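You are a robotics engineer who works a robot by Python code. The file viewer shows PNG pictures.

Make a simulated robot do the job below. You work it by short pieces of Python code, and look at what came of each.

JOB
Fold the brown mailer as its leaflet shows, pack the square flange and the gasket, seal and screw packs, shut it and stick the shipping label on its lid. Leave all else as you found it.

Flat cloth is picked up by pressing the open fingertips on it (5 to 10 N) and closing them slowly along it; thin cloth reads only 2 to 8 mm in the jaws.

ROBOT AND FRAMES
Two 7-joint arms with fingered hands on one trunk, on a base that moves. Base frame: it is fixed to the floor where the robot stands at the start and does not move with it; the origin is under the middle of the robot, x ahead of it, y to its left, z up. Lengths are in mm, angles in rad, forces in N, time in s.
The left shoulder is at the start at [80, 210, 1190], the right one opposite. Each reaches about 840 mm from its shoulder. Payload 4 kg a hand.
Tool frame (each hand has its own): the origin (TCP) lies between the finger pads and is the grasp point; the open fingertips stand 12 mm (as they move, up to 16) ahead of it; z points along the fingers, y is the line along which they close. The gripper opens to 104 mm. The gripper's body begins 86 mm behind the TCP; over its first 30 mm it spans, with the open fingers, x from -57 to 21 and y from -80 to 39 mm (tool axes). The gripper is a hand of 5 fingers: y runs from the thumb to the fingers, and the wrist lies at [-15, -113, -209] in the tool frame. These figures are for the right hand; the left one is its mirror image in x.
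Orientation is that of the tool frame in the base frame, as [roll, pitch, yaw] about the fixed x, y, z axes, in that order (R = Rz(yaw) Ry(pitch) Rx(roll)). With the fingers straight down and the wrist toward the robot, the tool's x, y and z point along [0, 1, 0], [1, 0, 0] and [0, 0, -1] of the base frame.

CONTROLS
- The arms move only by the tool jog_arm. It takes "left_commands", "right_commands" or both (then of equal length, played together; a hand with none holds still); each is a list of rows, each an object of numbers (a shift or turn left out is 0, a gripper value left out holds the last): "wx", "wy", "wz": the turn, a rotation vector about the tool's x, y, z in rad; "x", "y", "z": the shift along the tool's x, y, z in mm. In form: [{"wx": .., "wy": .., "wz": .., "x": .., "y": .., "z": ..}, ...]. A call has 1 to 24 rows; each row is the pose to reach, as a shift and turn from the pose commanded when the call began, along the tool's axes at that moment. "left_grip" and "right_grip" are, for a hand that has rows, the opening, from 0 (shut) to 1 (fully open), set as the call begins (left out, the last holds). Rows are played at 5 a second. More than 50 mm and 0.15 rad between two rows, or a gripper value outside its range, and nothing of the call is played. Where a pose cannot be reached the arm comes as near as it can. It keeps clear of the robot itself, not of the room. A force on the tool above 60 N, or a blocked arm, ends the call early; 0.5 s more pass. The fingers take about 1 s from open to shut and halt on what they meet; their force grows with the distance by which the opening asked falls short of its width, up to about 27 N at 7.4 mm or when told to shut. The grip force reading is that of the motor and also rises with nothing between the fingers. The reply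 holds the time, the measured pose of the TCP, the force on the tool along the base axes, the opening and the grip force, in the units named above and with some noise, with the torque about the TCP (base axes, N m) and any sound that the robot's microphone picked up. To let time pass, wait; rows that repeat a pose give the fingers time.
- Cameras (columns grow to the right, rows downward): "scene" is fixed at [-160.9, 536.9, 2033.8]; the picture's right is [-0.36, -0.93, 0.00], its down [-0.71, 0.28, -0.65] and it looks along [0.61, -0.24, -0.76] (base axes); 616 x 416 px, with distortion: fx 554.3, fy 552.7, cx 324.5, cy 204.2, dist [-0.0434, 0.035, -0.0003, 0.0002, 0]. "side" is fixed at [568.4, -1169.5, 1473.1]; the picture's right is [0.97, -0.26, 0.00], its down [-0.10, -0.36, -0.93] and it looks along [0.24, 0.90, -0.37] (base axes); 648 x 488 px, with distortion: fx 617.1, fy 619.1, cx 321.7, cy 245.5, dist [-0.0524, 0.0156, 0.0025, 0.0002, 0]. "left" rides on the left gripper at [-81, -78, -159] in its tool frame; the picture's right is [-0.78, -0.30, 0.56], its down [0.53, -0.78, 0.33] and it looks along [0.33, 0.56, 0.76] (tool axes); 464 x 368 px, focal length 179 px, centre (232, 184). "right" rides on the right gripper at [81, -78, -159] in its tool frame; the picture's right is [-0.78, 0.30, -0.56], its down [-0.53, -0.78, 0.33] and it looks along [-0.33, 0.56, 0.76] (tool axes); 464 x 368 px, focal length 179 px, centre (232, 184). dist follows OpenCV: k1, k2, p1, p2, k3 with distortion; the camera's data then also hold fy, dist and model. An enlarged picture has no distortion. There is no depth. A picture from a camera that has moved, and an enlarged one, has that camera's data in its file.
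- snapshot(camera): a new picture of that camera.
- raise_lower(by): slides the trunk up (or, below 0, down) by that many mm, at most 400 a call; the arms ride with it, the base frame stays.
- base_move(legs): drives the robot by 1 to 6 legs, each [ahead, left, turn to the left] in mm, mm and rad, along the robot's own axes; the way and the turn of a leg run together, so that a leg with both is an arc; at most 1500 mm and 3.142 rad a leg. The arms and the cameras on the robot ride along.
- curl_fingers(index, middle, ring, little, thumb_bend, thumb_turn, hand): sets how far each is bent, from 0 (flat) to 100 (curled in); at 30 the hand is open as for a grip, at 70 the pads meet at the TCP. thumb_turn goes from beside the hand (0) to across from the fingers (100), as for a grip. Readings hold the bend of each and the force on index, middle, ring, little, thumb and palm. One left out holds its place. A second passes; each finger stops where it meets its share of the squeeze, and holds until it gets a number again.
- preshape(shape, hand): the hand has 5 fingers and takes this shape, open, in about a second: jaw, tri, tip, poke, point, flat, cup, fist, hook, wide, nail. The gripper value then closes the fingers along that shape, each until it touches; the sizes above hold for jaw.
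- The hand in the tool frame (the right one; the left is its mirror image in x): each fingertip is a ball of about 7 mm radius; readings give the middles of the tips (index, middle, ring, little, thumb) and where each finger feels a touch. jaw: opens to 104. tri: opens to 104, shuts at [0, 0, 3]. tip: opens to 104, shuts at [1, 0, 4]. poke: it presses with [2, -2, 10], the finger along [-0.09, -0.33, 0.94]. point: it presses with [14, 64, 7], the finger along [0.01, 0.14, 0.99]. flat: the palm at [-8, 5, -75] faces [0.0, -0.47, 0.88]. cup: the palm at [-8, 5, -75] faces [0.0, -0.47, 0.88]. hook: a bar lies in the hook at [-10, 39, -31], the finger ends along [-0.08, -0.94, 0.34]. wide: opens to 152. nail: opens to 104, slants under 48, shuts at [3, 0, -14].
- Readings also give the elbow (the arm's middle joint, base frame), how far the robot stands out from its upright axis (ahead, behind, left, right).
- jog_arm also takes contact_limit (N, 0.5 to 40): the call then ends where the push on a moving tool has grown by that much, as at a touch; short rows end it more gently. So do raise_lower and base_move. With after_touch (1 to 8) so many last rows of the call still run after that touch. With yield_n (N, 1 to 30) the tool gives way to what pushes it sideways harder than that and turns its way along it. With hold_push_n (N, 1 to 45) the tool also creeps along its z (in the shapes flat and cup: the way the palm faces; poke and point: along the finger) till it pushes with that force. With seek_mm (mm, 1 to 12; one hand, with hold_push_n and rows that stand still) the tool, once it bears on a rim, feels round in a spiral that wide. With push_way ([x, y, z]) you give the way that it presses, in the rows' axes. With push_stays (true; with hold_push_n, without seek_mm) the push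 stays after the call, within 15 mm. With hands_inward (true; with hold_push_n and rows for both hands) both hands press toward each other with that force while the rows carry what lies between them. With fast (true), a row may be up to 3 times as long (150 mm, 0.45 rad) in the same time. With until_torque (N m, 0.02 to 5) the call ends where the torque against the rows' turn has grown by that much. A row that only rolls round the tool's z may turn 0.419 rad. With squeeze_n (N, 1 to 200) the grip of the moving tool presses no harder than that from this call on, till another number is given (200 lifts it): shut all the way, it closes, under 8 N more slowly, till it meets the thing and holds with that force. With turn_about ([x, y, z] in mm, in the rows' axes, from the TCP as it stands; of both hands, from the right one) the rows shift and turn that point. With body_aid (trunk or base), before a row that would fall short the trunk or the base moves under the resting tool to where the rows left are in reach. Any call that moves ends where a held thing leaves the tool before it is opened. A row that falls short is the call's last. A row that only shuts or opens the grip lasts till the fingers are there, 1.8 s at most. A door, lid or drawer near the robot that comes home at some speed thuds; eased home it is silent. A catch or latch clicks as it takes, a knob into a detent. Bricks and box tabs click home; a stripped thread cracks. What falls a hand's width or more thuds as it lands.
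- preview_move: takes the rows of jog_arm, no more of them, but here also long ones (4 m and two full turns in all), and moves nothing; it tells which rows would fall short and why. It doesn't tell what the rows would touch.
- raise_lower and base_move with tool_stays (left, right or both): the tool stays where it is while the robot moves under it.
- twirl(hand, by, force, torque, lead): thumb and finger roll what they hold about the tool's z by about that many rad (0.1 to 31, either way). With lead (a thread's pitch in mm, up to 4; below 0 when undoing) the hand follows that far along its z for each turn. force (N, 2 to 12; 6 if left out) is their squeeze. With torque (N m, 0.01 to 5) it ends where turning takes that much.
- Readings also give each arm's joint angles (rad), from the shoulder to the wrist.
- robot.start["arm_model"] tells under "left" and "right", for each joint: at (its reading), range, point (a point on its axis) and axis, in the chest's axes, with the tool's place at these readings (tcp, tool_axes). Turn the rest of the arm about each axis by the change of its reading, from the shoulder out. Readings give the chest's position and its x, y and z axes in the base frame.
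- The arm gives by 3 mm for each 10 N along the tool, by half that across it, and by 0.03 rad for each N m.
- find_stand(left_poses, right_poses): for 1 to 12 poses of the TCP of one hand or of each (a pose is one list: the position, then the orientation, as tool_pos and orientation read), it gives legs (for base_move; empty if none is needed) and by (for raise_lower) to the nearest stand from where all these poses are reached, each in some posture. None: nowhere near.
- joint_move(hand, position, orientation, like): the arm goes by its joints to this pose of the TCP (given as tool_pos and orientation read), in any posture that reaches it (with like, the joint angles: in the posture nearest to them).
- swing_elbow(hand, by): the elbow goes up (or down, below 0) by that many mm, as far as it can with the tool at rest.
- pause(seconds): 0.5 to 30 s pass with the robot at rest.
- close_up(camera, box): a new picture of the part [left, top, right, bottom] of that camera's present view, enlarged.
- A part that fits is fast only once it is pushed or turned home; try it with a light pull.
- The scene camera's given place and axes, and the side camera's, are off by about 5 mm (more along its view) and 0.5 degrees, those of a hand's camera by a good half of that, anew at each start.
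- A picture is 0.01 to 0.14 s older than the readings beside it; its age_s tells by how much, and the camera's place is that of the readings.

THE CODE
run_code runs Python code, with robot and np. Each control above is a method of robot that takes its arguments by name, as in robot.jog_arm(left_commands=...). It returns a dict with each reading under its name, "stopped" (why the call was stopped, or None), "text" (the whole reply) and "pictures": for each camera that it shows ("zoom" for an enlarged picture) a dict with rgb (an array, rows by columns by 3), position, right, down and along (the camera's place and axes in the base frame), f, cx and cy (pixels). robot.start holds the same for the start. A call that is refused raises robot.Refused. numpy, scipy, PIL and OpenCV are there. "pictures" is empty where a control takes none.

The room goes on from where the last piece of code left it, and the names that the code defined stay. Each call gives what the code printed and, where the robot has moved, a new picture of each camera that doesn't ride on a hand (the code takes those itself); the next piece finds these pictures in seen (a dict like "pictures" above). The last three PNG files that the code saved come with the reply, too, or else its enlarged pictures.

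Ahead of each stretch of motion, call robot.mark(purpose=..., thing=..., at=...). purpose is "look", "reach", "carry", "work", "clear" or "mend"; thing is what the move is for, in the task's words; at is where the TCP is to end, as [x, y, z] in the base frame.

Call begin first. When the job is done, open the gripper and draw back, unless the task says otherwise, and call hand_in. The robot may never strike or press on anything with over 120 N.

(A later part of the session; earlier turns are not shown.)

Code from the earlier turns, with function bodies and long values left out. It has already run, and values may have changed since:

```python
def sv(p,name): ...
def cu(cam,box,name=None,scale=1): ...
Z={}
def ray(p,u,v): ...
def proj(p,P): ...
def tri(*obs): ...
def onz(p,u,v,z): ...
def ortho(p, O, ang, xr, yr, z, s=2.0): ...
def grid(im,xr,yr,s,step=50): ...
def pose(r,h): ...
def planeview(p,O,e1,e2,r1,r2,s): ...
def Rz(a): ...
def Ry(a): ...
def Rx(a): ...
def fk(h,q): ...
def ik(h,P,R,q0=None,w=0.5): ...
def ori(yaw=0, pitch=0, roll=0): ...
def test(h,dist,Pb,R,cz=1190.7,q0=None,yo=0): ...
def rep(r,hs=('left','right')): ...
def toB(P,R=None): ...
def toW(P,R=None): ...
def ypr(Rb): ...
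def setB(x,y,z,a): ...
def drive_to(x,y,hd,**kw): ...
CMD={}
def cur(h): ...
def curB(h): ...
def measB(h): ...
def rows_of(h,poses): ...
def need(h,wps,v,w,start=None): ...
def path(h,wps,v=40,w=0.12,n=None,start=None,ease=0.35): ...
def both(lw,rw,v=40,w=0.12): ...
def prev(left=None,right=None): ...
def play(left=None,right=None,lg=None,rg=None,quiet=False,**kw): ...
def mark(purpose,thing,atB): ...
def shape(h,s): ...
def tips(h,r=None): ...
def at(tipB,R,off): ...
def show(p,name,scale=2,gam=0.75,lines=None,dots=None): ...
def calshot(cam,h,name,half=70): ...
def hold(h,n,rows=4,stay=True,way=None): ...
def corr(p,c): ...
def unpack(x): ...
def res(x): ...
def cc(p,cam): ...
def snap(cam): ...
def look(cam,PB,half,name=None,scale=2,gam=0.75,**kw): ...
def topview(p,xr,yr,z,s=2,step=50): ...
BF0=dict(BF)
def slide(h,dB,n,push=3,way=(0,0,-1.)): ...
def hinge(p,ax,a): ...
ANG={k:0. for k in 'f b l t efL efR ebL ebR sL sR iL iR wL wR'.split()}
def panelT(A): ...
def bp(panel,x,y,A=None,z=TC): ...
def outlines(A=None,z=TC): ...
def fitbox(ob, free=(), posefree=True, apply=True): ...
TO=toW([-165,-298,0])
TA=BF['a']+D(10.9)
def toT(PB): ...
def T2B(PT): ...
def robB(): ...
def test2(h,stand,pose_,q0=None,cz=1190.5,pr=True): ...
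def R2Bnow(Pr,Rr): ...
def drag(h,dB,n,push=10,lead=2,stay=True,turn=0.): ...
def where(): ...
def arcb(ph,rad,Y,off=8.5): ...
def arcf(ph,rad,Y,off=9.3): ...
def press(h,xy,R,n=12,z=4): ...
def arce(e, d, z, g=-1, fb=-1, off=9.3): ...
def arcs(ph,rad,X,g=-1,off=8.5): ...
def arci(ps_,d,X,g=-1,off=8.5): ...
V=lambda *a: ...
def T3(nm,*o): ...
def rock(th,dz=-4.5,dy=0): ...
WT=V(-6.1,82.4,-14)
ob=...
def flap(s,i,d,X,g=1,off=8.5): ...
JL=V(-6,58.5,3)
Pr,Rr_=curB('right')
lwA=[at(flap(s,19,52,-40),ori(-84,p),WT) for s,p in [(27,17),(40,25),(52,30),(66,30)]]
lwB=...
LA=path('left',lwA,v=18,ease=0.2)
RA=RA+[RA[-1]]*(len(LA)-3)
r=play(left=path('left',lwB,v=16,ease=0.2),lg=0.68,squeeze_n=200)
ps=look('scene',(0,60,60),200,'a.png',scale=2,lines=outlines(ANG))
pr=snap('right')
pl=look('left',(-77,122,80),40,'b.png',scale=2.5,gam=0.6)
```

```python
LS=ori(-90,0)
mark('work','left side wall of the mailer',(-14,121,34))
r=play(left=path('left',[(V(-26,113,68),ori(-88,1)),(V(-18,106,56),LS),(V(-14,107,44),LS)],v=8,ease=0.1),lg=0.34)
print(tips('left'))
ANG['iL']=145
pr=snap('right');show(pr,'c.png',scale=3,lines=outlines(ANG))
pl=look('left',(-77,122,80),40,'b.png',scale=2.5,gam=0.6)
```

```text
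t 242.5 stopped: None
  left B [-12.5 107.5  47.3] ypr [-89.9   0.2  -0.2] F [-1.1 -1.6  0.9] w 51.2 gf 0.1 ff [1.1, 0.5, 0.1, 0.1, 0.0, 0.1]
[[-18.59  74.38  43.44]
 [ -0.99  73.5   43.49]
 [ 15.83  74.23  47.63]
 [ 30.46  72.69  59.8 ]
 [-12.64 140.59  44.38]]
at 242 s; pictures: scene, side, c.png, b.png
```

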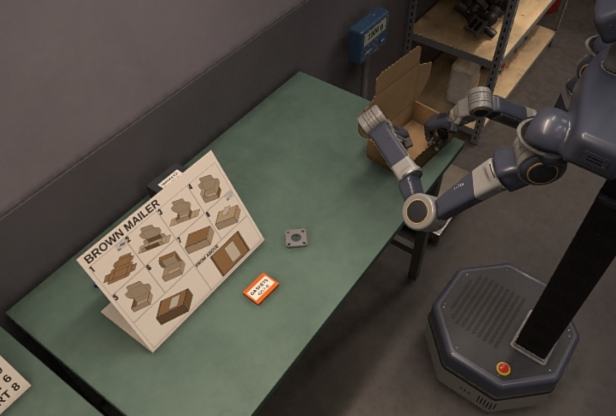

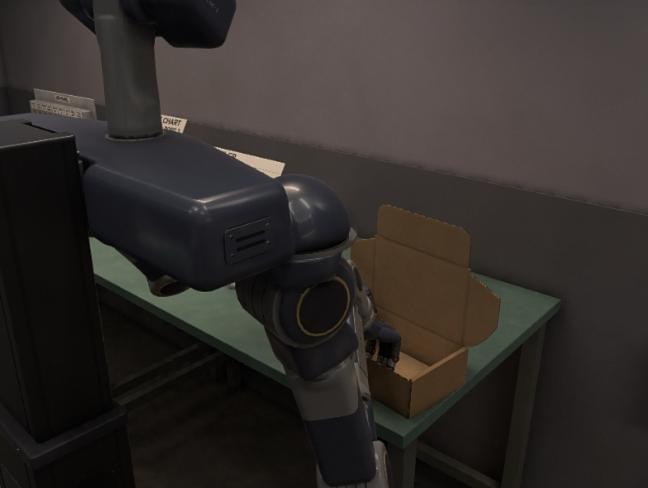

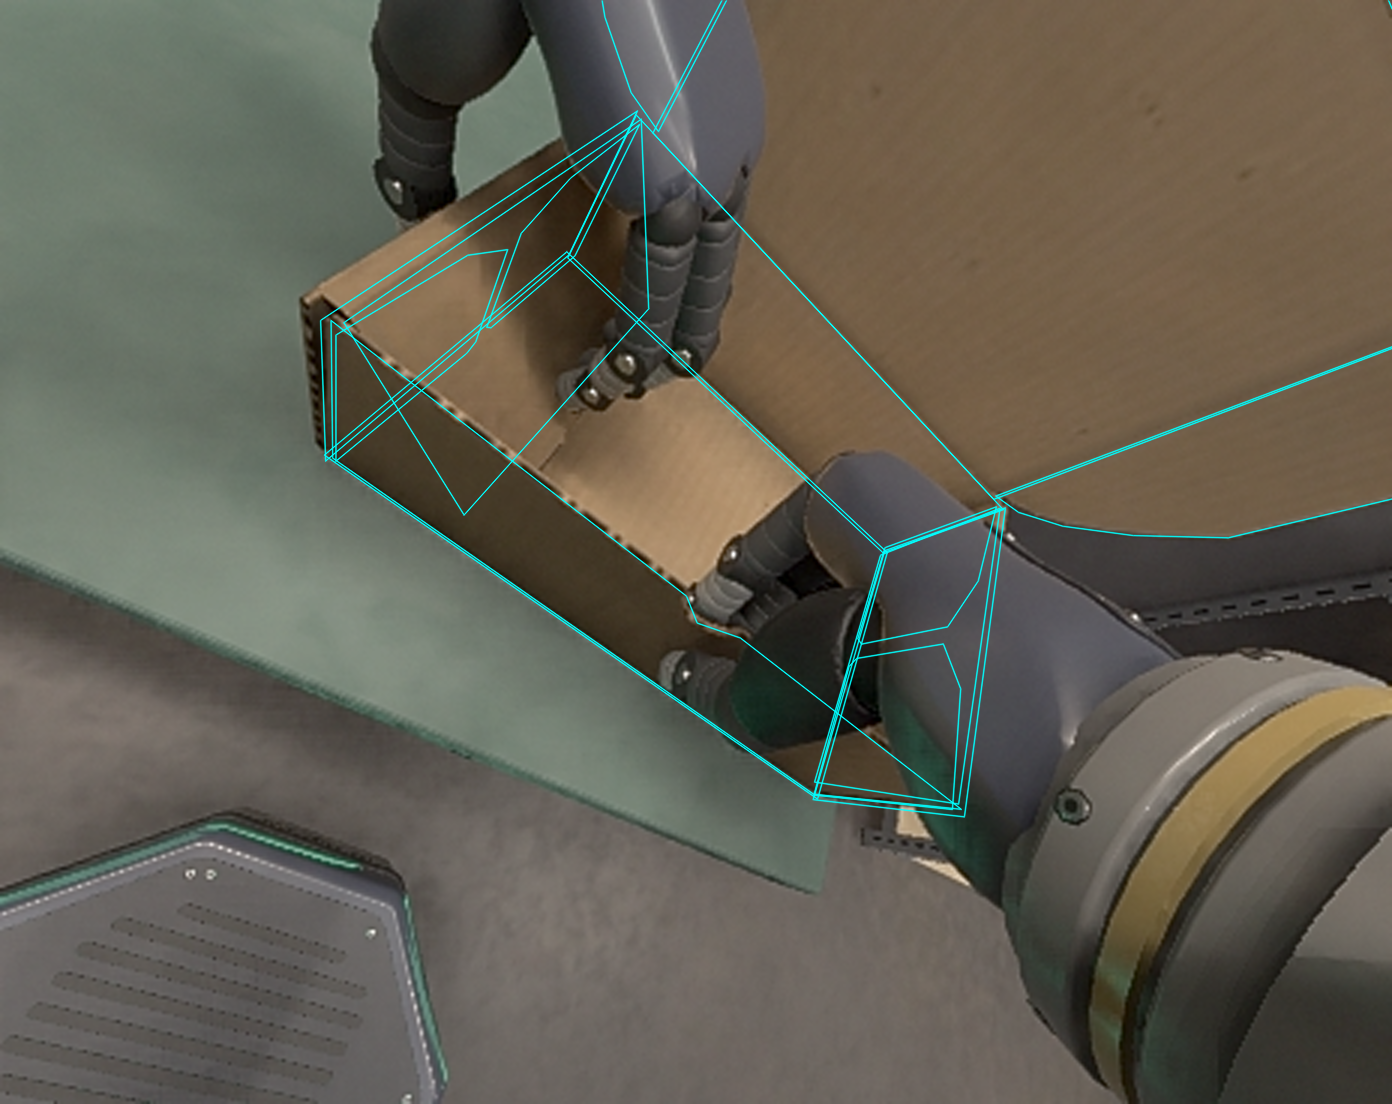

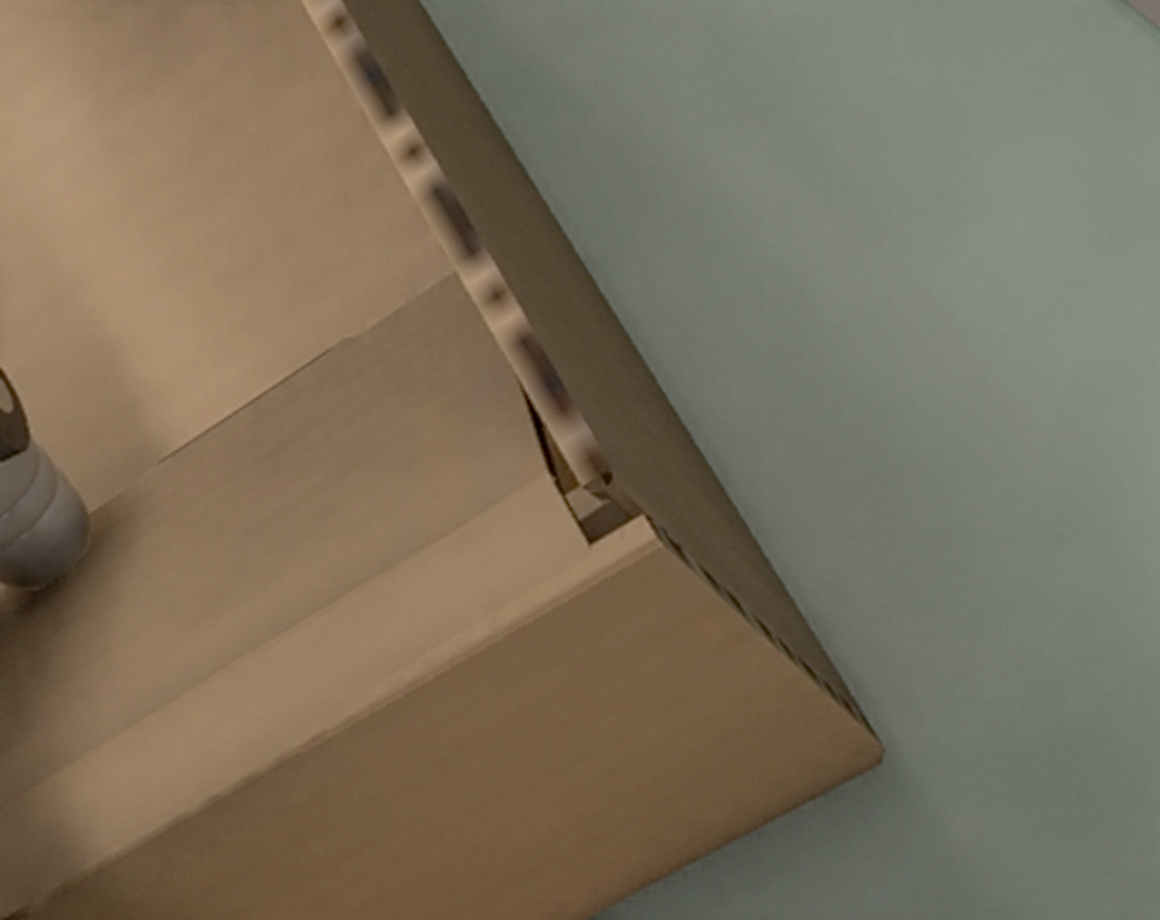

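```python
mark('work','left side wall of the mailer',(-14,122,34))
pts=[(V(-14,112,37),LS),(V(-14,117,34),LS),(V(-14,120,33),LS),(V(-14,122,33),LS)]+[(V(-14,122,33),LS)]*4
r=play(left=pts,lg=0,squeeze_n=200)
print(tips('left'),r.get('left_touch'));rep(r,['right'])
print([l for l in r['text'].split('\n') if not l.startswith(('left','right'))])
pr=look('right',(20,119,15),70,'c.png',scale=2.5,gam=0.6)
pl=look('left',(-77,122,80),24,'b.png',scale=2.5,gam=0.6)
```

```text
t 244.6 stopped: None
  left B [-11.4 121.2  34.4] ypr [-89.9   0.1  -0.1] F [ 0.2 -2.1  0.1] w 33.7 gf 4.6 ff [0.7, 0.3, 0.9, 0.6, 0.8, 0.0]
[[-16.59  87.17  30.59]
 [  0.11  87.18  30.58]
 [ 16.31  90.61  34.55]
 [ 30.92  96.45  45.52]
 [-11.13 134.27  30.87]] [[-5.9, 28.0, 6.6], None, [28.4, 25.5, 3.2], [43.1, 20.7, -8.8], [0.2, -7.0, 2.7]]
t 244.6 stopped: None
  right B [-72.7 -15.5  41.6] ypr [ 5.2 -3.5  0.2] F [-2.5 -0.3 18. ] w 0.3 gf 26.8 ff [14.6, 8.6, 3.2, 0.1, 29.3, 0.1]
['time_s: 244.6', 'trunk travel left (down, up): [-565.0, 275.0]', 'robot x, y, heading: [518.9, -451.4, 0.543]', 'stands out: [566.0, 270.0, 417.0, 309.0]', 'chest position: [518.6, -447.6, 1188.7]', 'chest axes: [[0.8557, 0.5175, -0.0003], [-0.5175, 0.8557, -0.0002], [0.0001, 0.0003, 1.0]]']
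at 245 s; pictures: scene, side, c.png, b.png
```

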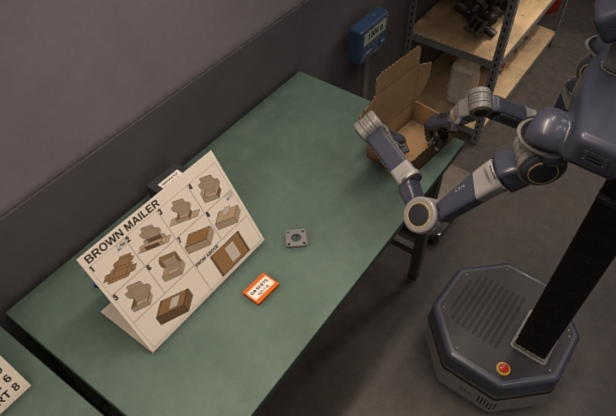

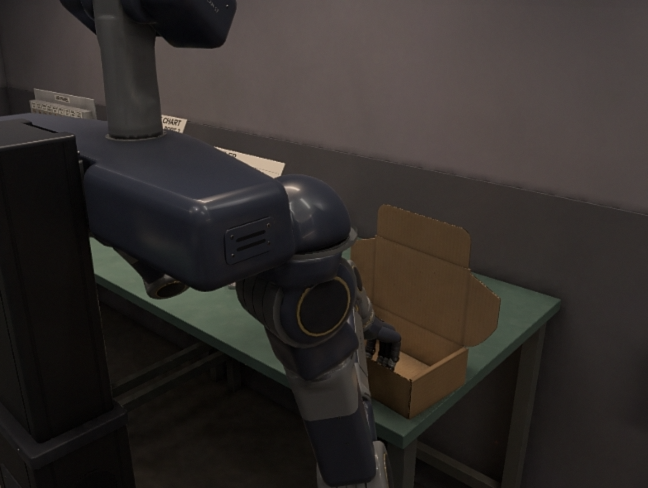

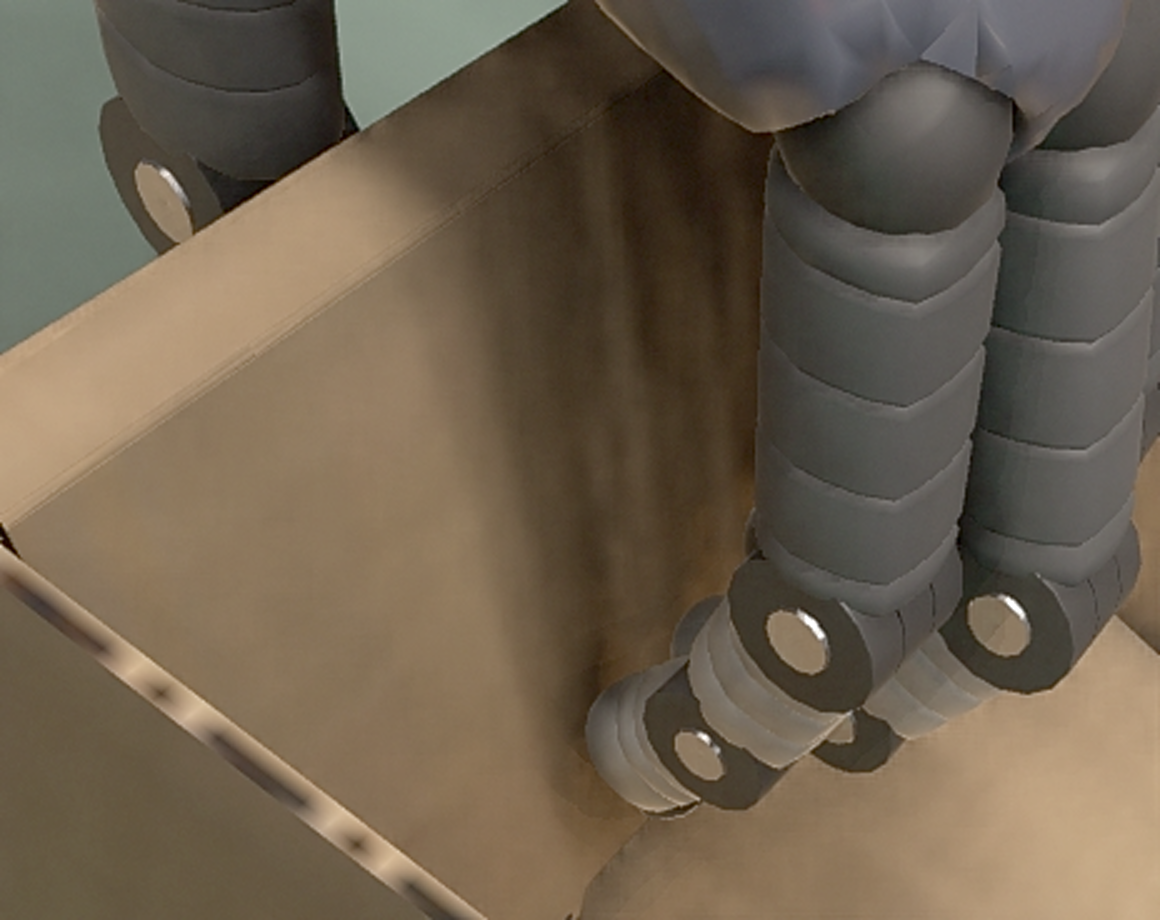

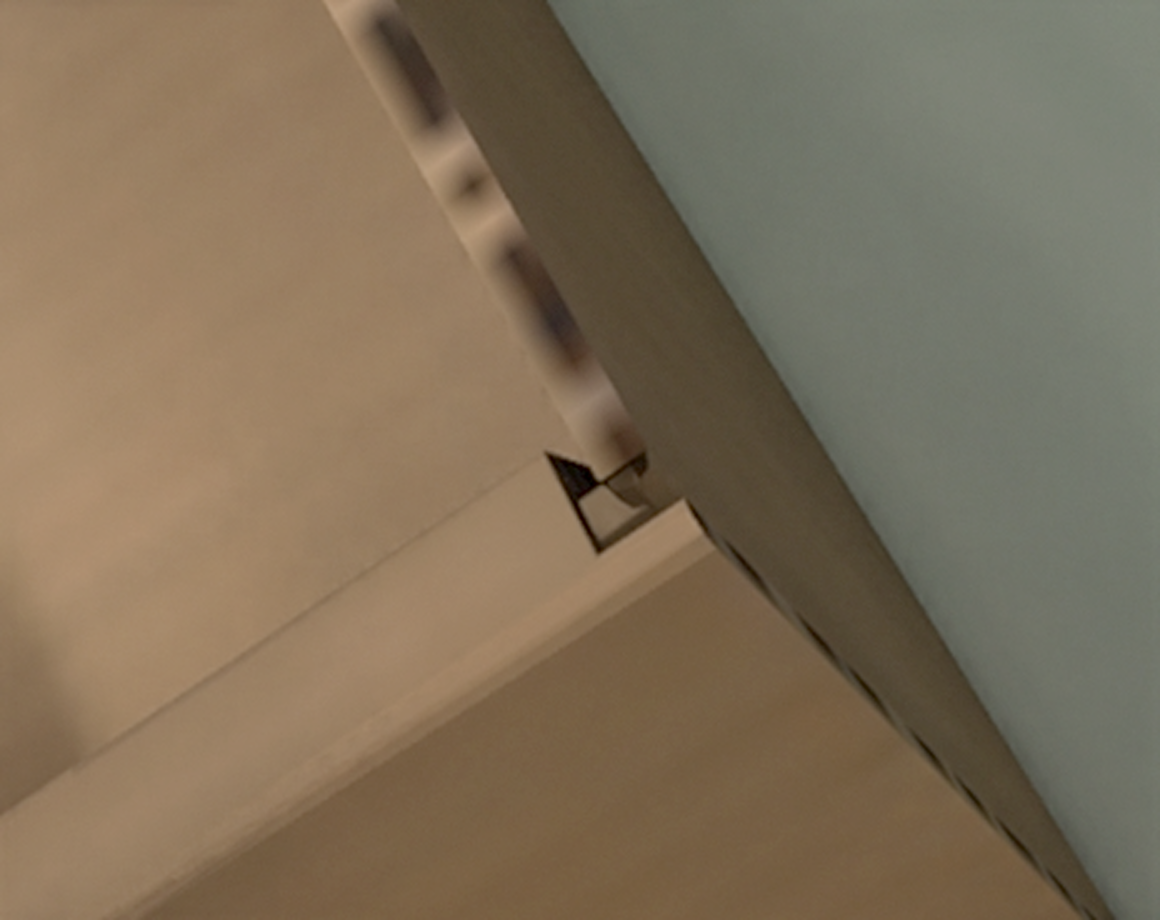

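```python
r=play(left=[(V(-14,122,33),LS)]*5,lg=0,squeeze_n=200)
print(tips('left'),r.get('left_touch'),r['left_bend'])
print([l for l in r['text'].split('\n') if not l.startswith(('left','right'))])
pr=look('right',(20,119,15),70,'c.png',scale=2.5,gam=0.6)
```

```text
t 245.9 stopped: None
  left B [-10.8 124.4  33.3] ypr [-89.8   0.1   0. ] F [ 1.4  5.4 -0.9] w 27.6 gf 26.5 ff [9.1, 3.1, 2.4, 0.0, 20.9, 0.0]
[[-17.    98.42  29.74]
 [ -0.5   97.27  29.84]
 [ 17.4   99.13  33.54]
 [ 32.1   98.59  45.74]
 [-10.89 131.04  31.89]] [[-5.9, 21.3, 5.2], [11.2, 21.9, 3.4], [28.2, 20.6, 1.4], None, [-0.2, -2.7, 1.1]] [56.0, 55.0, 56.0, 57.0, 65.0, 100.0]
['time_s: 245.9', 'trunk travel left (down, up): [-565.0, 275.0]', 'robot x, y, heading: [518.9, -451.4, 0.543]', 'stands out: [567.0, 270.0, 419.0, 309.0]', 'chest position: [518.4, -447.0, 1189.1]', 'chest axes: [[0.8557, 0.5174, -0.0007], [-0.5174, 0.8557, -0.0011], [0.0001, 0.0013, 1.0]]']
at 247 s; pictures: scene, side, c.png
```

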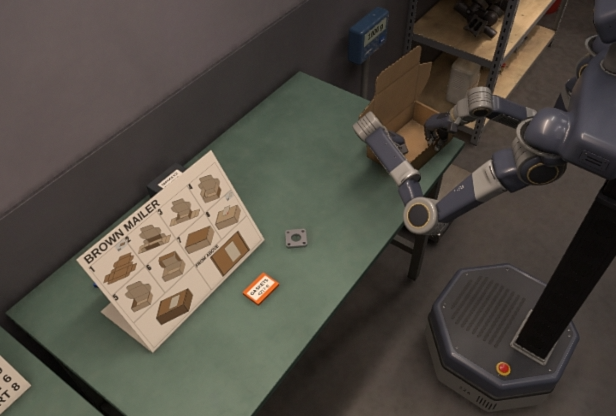

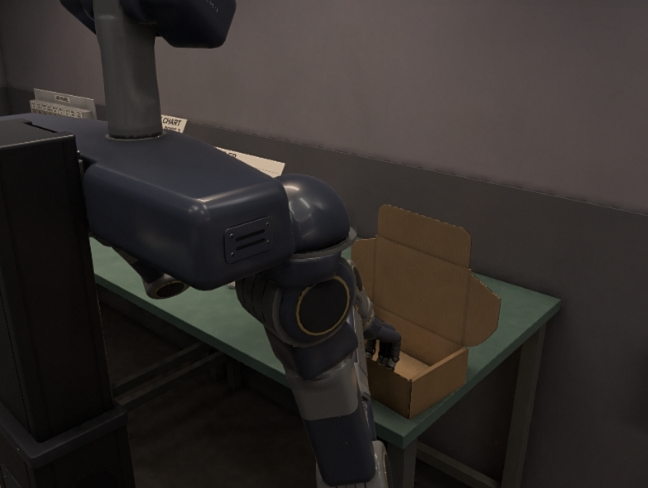

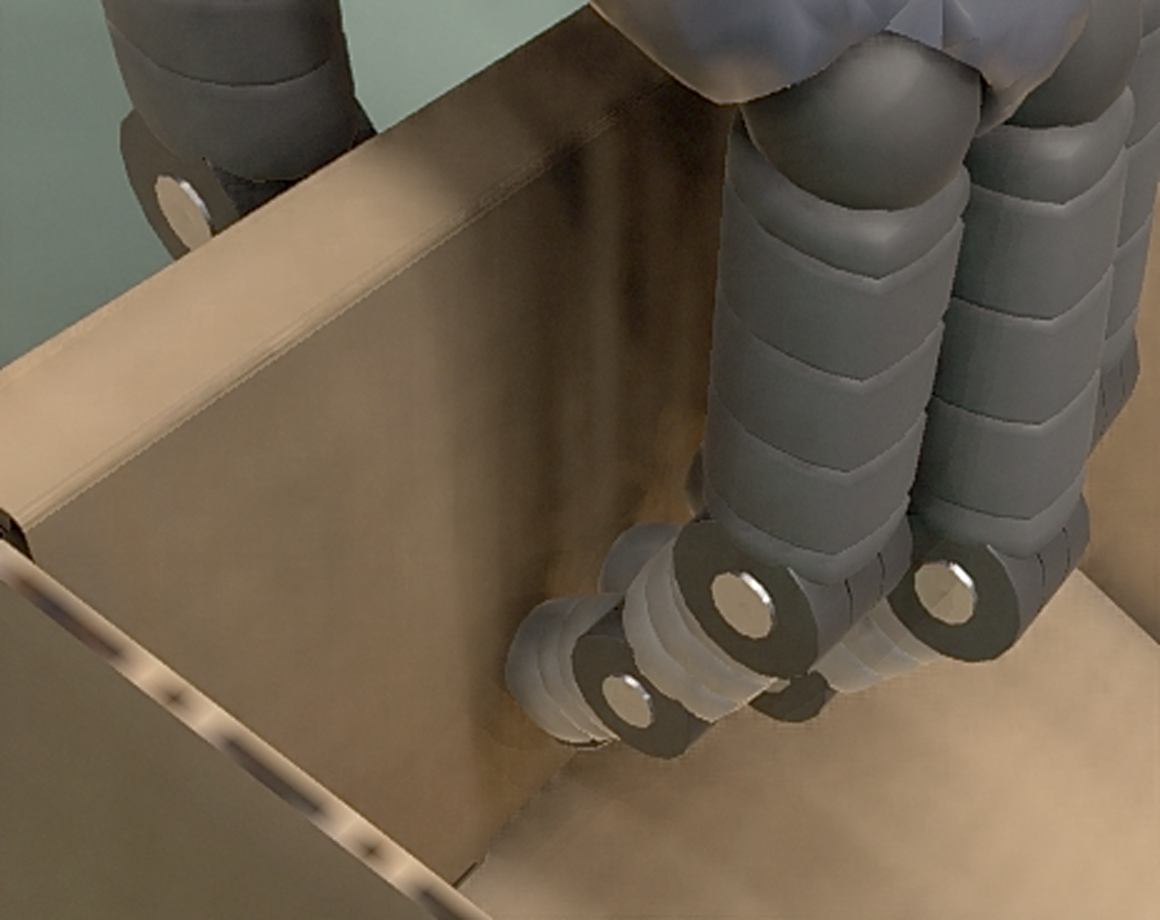

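```python
pr=look('right',(20,112,15),70,'c.png',scale=2.5,gam=0.6)
pl=look('left',(-77,122,80),24,'b.png',scale=2.5,gam=0.6)
pd=look('side',(40,110,40),90,'a.png',scale=2,gam=0.6)
s=robot.snapshot(camera='left');print(s['text'])
```

```text
taken
at 248 s; pictures: c.png, b.png, a.png
```

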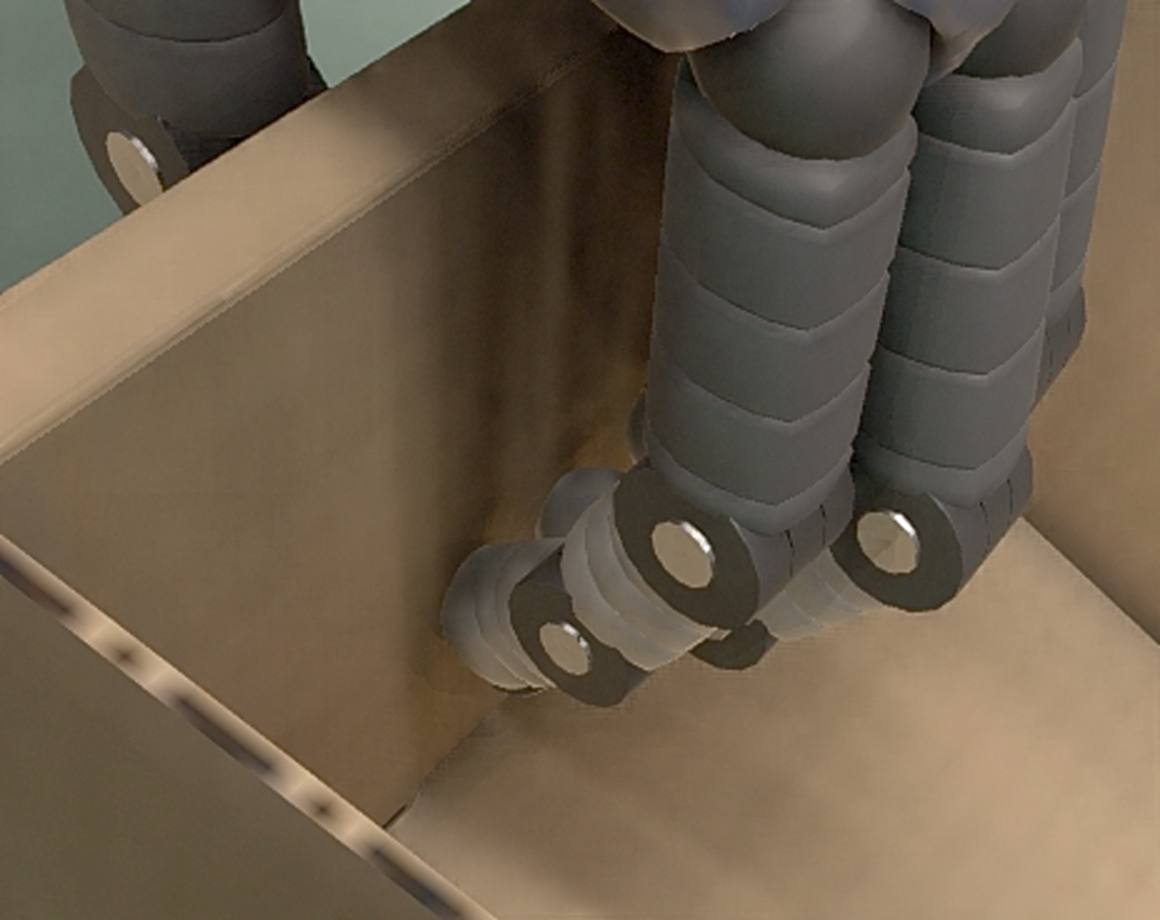

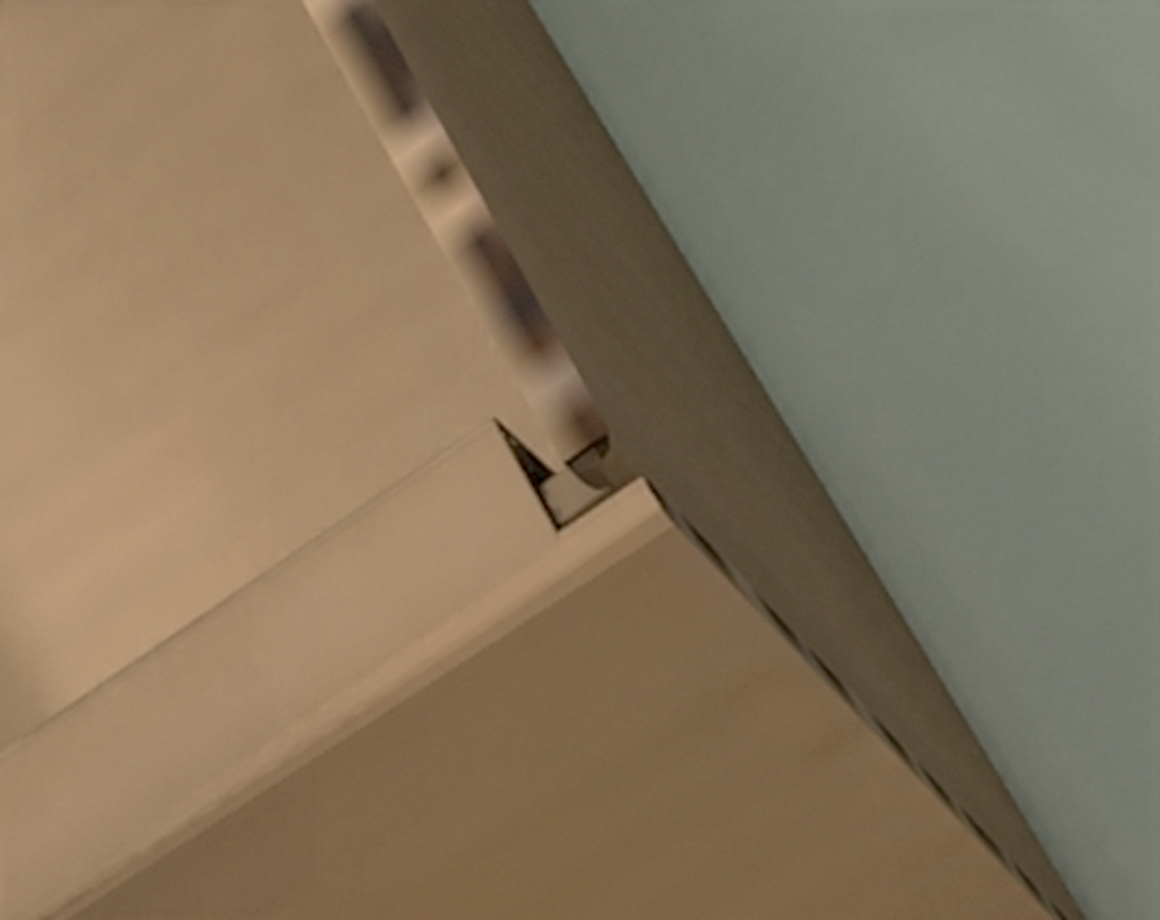

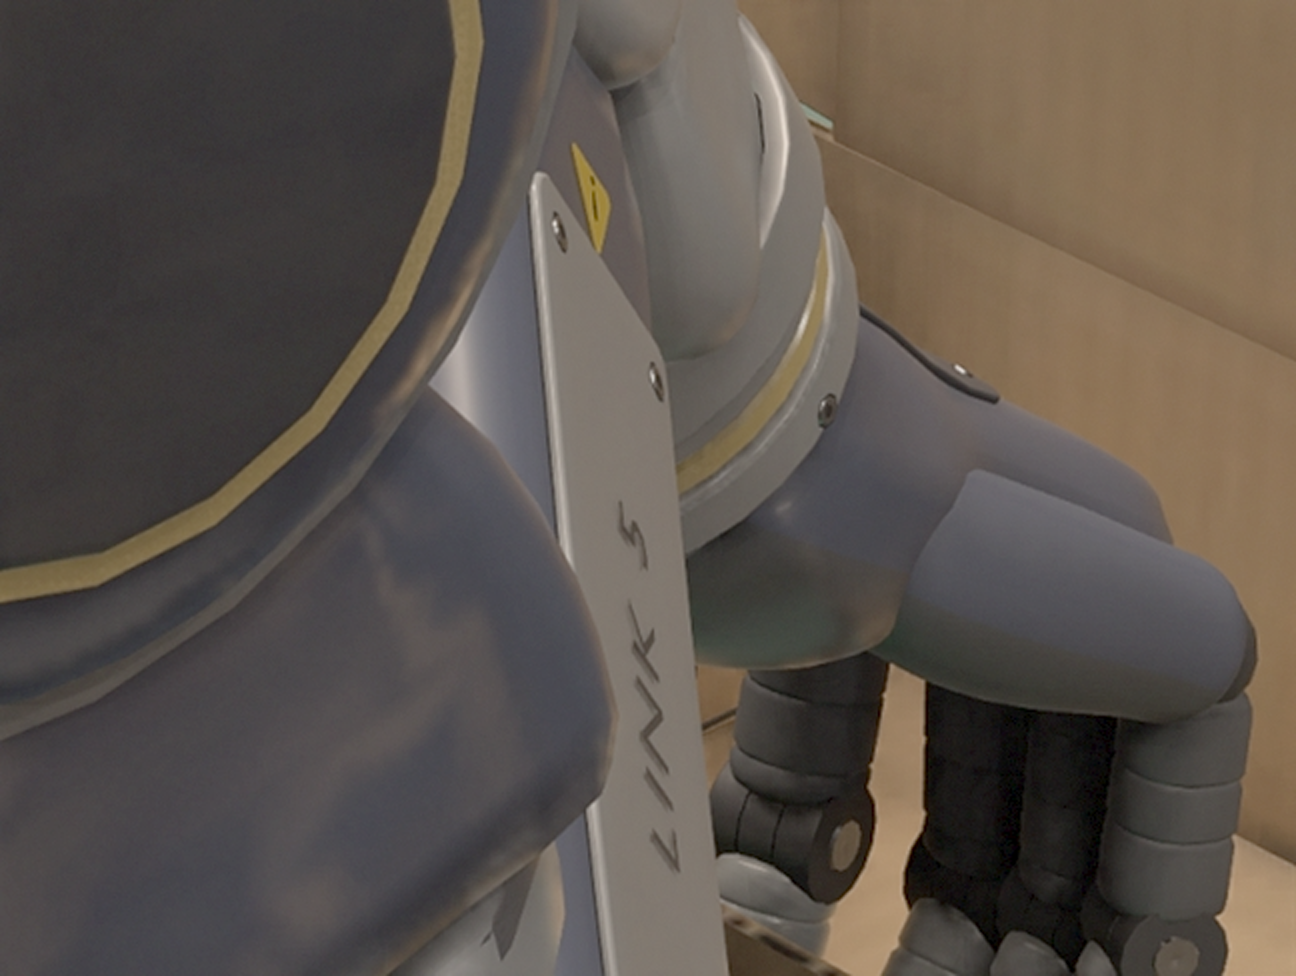

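```python
u=np.arange(1,6)/5
pts=[(V(-13,122+4*k,33),ori(-90,10*k)) for k in u]+[(V(-13,126,33),ori(-90,10))]*2
r=play(left=pts,lg=0,squeeze_n=200)
print(tips('left'),r.get('left_touch'),r['left_bend']);rep(r,['right'])
print([l for l in r['text'].split('\n') if not l.startswith(('left','right'))])
pr=look('right',(20,112,15),70,'c.png',scale=2.5,gam=0.6)
pl=look('left',(-77,122,80),24,'b.png',scale=2.5,gam=0.6)
```

```text
t 250.0 stopped: None
  left B [ -9.4 129.4  34.6] ypr [-90.1   9.5   0. ] F [1.9 6.3 0.2] w 17.2 gf 27.1 ff [7.7, 1.9, 2.2, 1.1, 19.7, 0.0]
[[-14.85 111.12  34.63]
 [  1.75 109.26  36.45]
 [ 17.65 111.02  38.08]
 [ 32.45 109.1   49.15]
 [ -9.51 128.95  35.18]] [[-5.1, 14.1, 1.4], [11.1, 13.7, 0.0], [27.6, 14.6, -1.7], [42.5, 16.8, -13.2], [1.0, 4.7, 1.6]] [63.0, 62.0, 61.0, 60.0, 75.0, 100.0]
t 250.0 stopped: None
  right B [-73.3 -15.7  41.4] ypr [ 5.1 -3.5  0.1] F [-3.9 -3.7 18.5] w 0.3 gf 26.9 ff [16.1, 8.2, 2.5, 0.0, 29.2, 0.1]
['time_s: 250.0', 'trunk travel left (down, up): [-565.0, 275.0]', 'robot x, y, heading: [518.9, -451.4, 0.543]', 'stands out: [569.0, 270.0, 415.0, 309.0]', 'chest position: [518.6, -446.8, 1189.1]', 'chest axes: [[0.8558, 0.5174, -0.0009], [-0.5174, 0.8558, -0.0012], [0.0002, 0.0015, 1.0]]']
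at 250 s; pictures: scene, side, c.png, b.png
```

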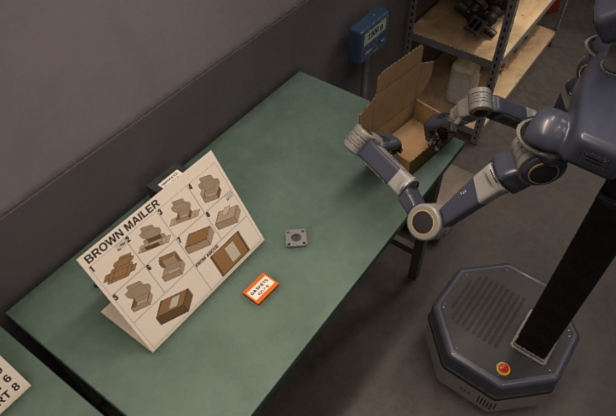

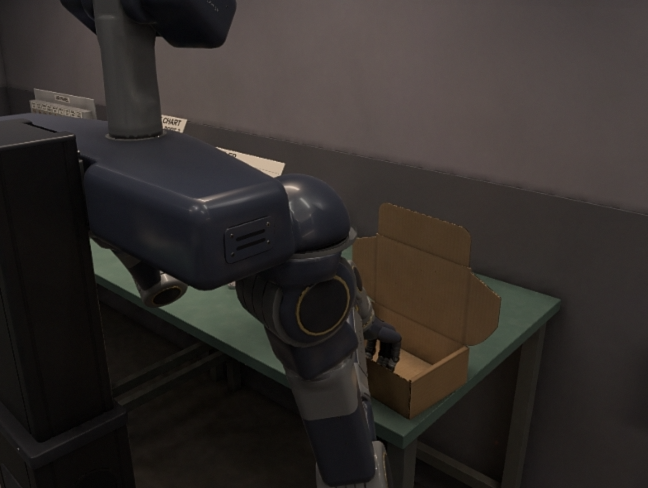

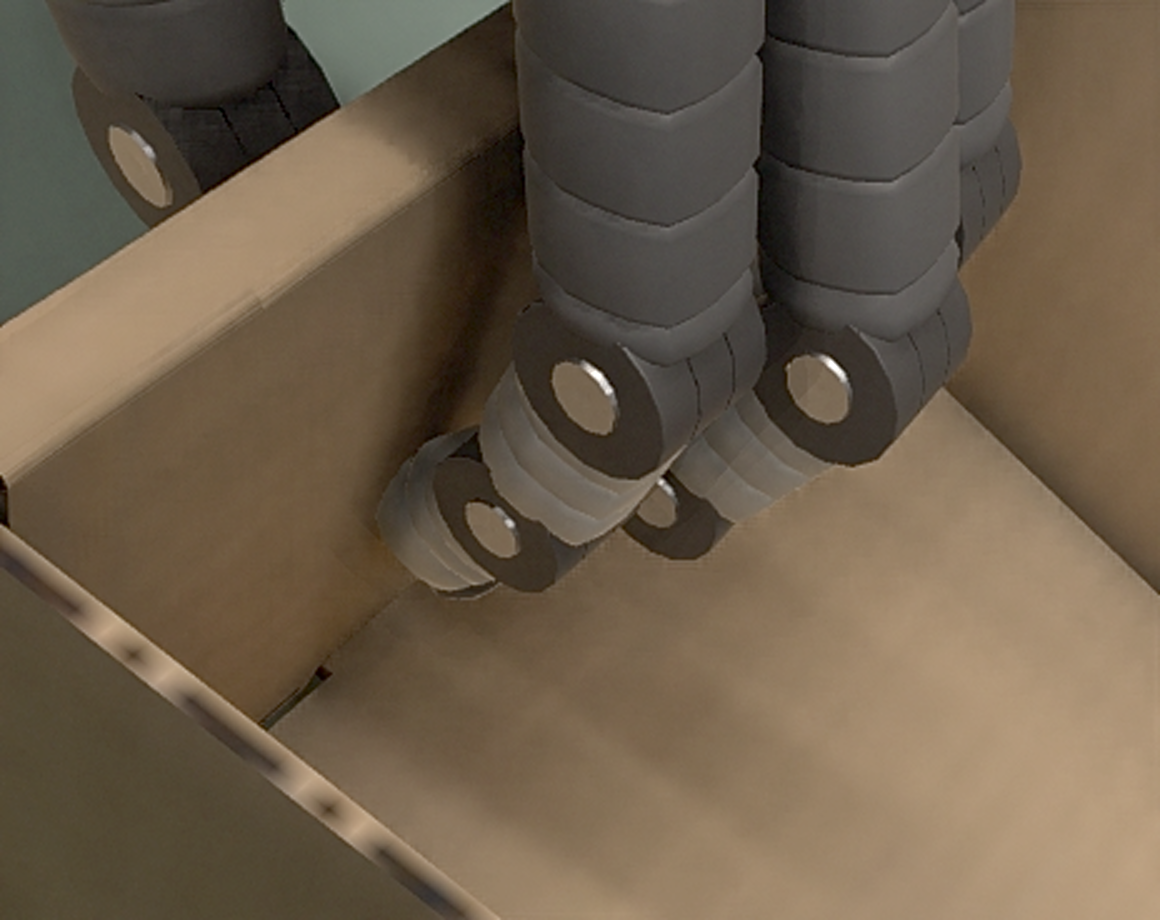

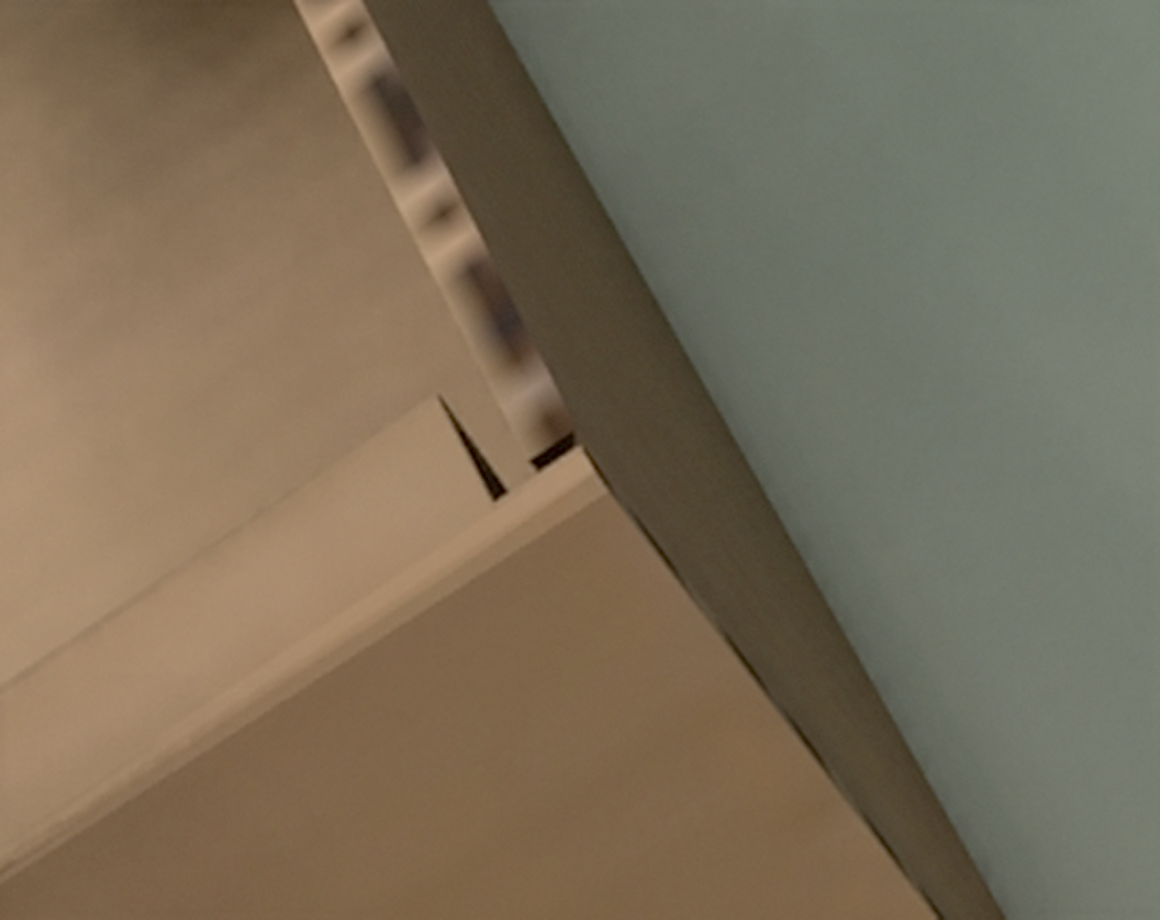

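```python
pr=look('right',(-30,118,4),20,'c.png',scale=2.5,gam=0.5)
pr2=look('right',(-76,120,80),20,'a.png',scale=2.5,gam=0.6)
pr3=look('right',(60,118,4),30,'b.png',scale=2.5,gam=0.5)
print(toB(np.array(pr['position'])))
```

```text
[-152.23   60.53  209.36]
at 250 s; pictures: c.png, a.png, b.png
```

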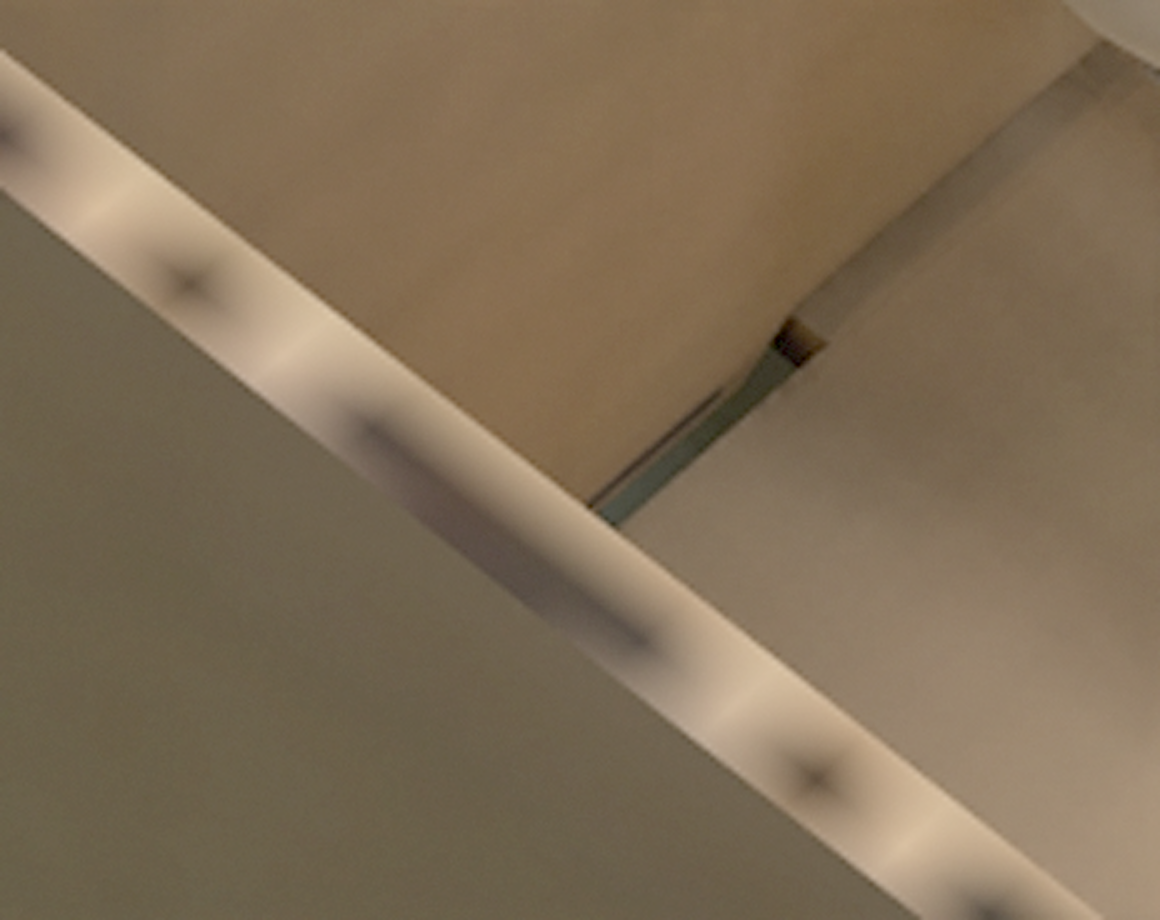

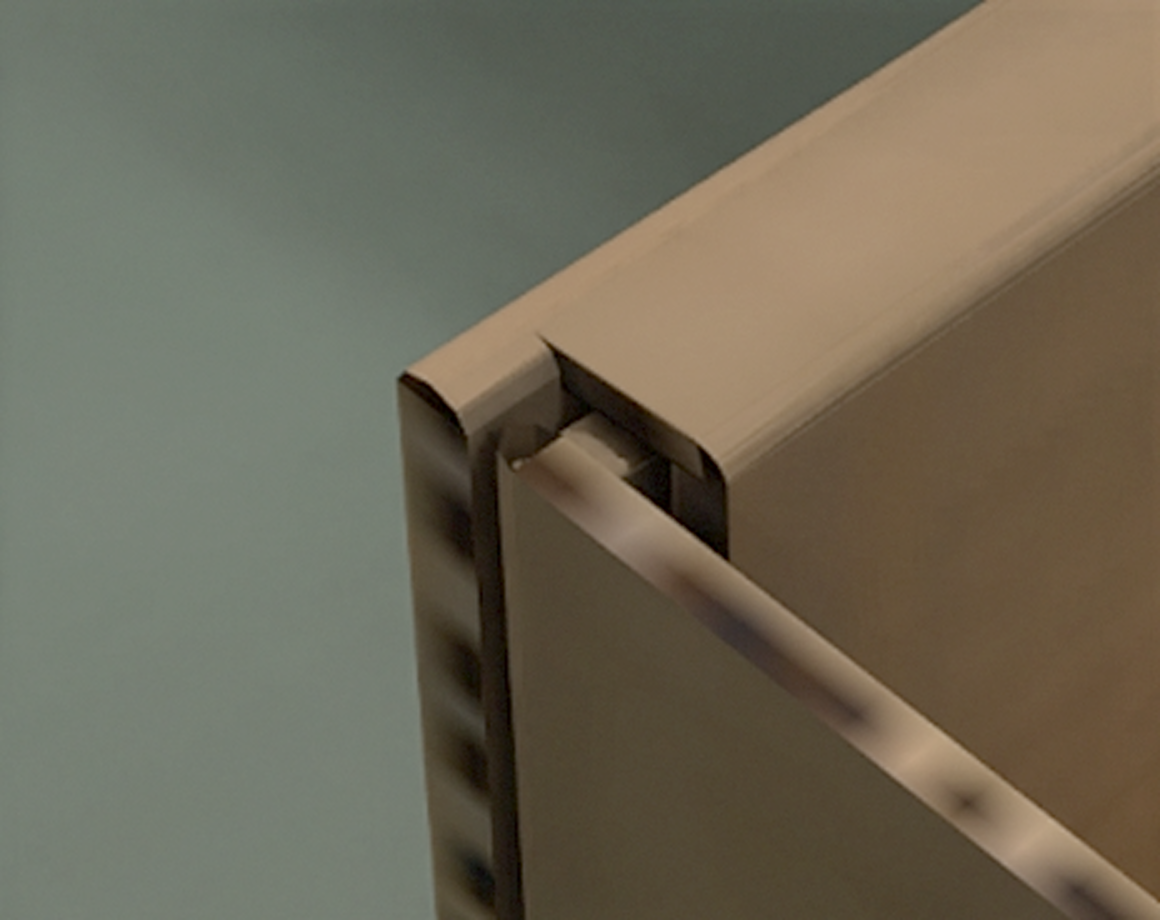

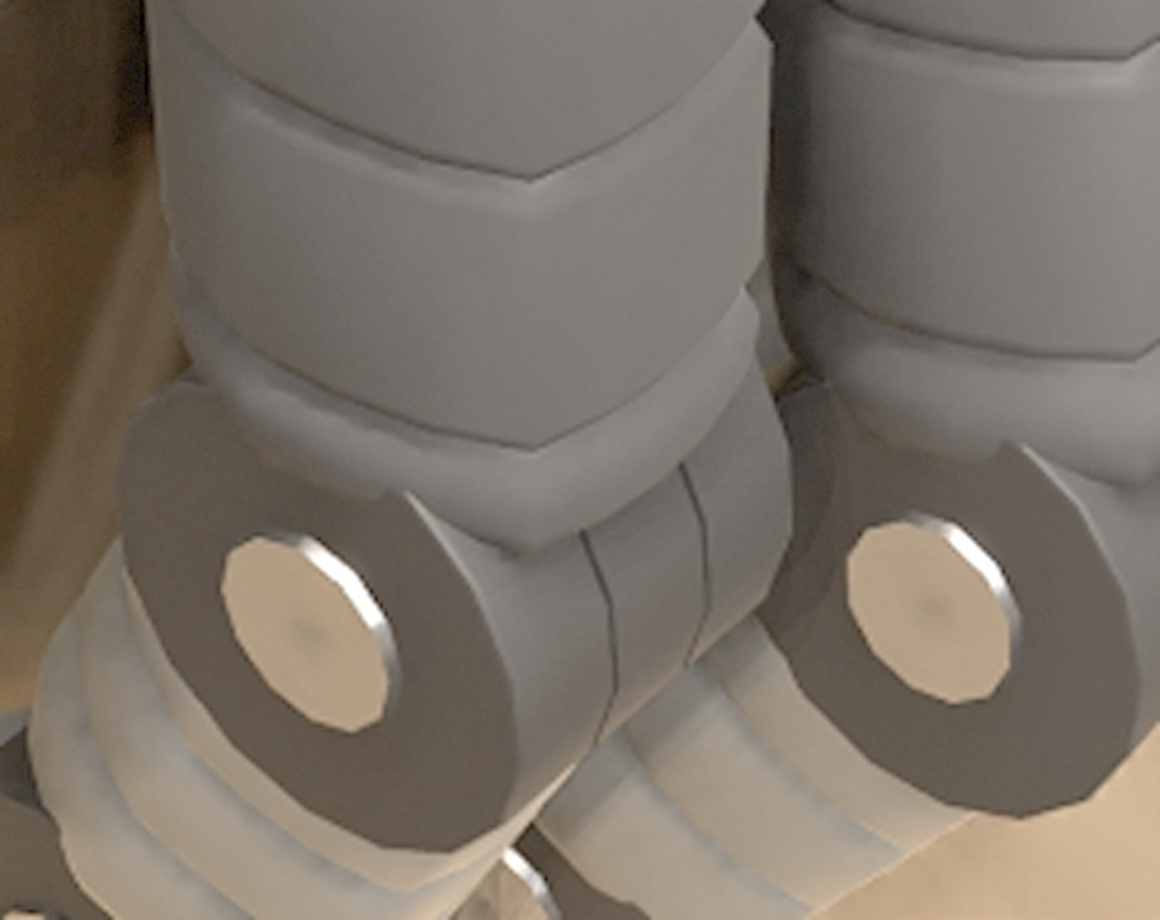

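```python
def B0toT(x,y): 
    w=BF0['O']+BF0['R']@V(x,y,0);return ((w-TO)@Rz(TA))[:2].round(0)
for n,p in dict(flange=(-70,370),gask=(-135,550),leaf1=(-20,440),leaf2=(-100,850),blue=(160,860),disp=(275,500)).items(): print(n,B0toT(*p))
print(list(Z.keys()) if isinstance(Z,dict) else type(Z))
ps=look('scene',T2B((350,800,60)),520,'a.png',scale=2)
pd=look('side',T2B((450,700,60)),350,'b.png',scale=2)
print('scene cam T',toT(toB(np.array(ps['position']))).round(0),'side',toT(toB(np.array(pd['position']))).round(0))
```

```text
flange [224. 638.]
gask [197. 828.]
leaf1 [287. 696.]
leaf2 [ 294. 1114.]
blue [ 551. 1070.]
disp [588. 694.]
['s1', 'd1', 'l0', 'r0', 'h1', 'h2', 'h3', 'l1', 'r1', 'l2', 'r2', 'room']
scene cam T [-388. 1371. 1235.] side [-719. -449.  672.]
at 250 s; pictures: a.png, b.png
```

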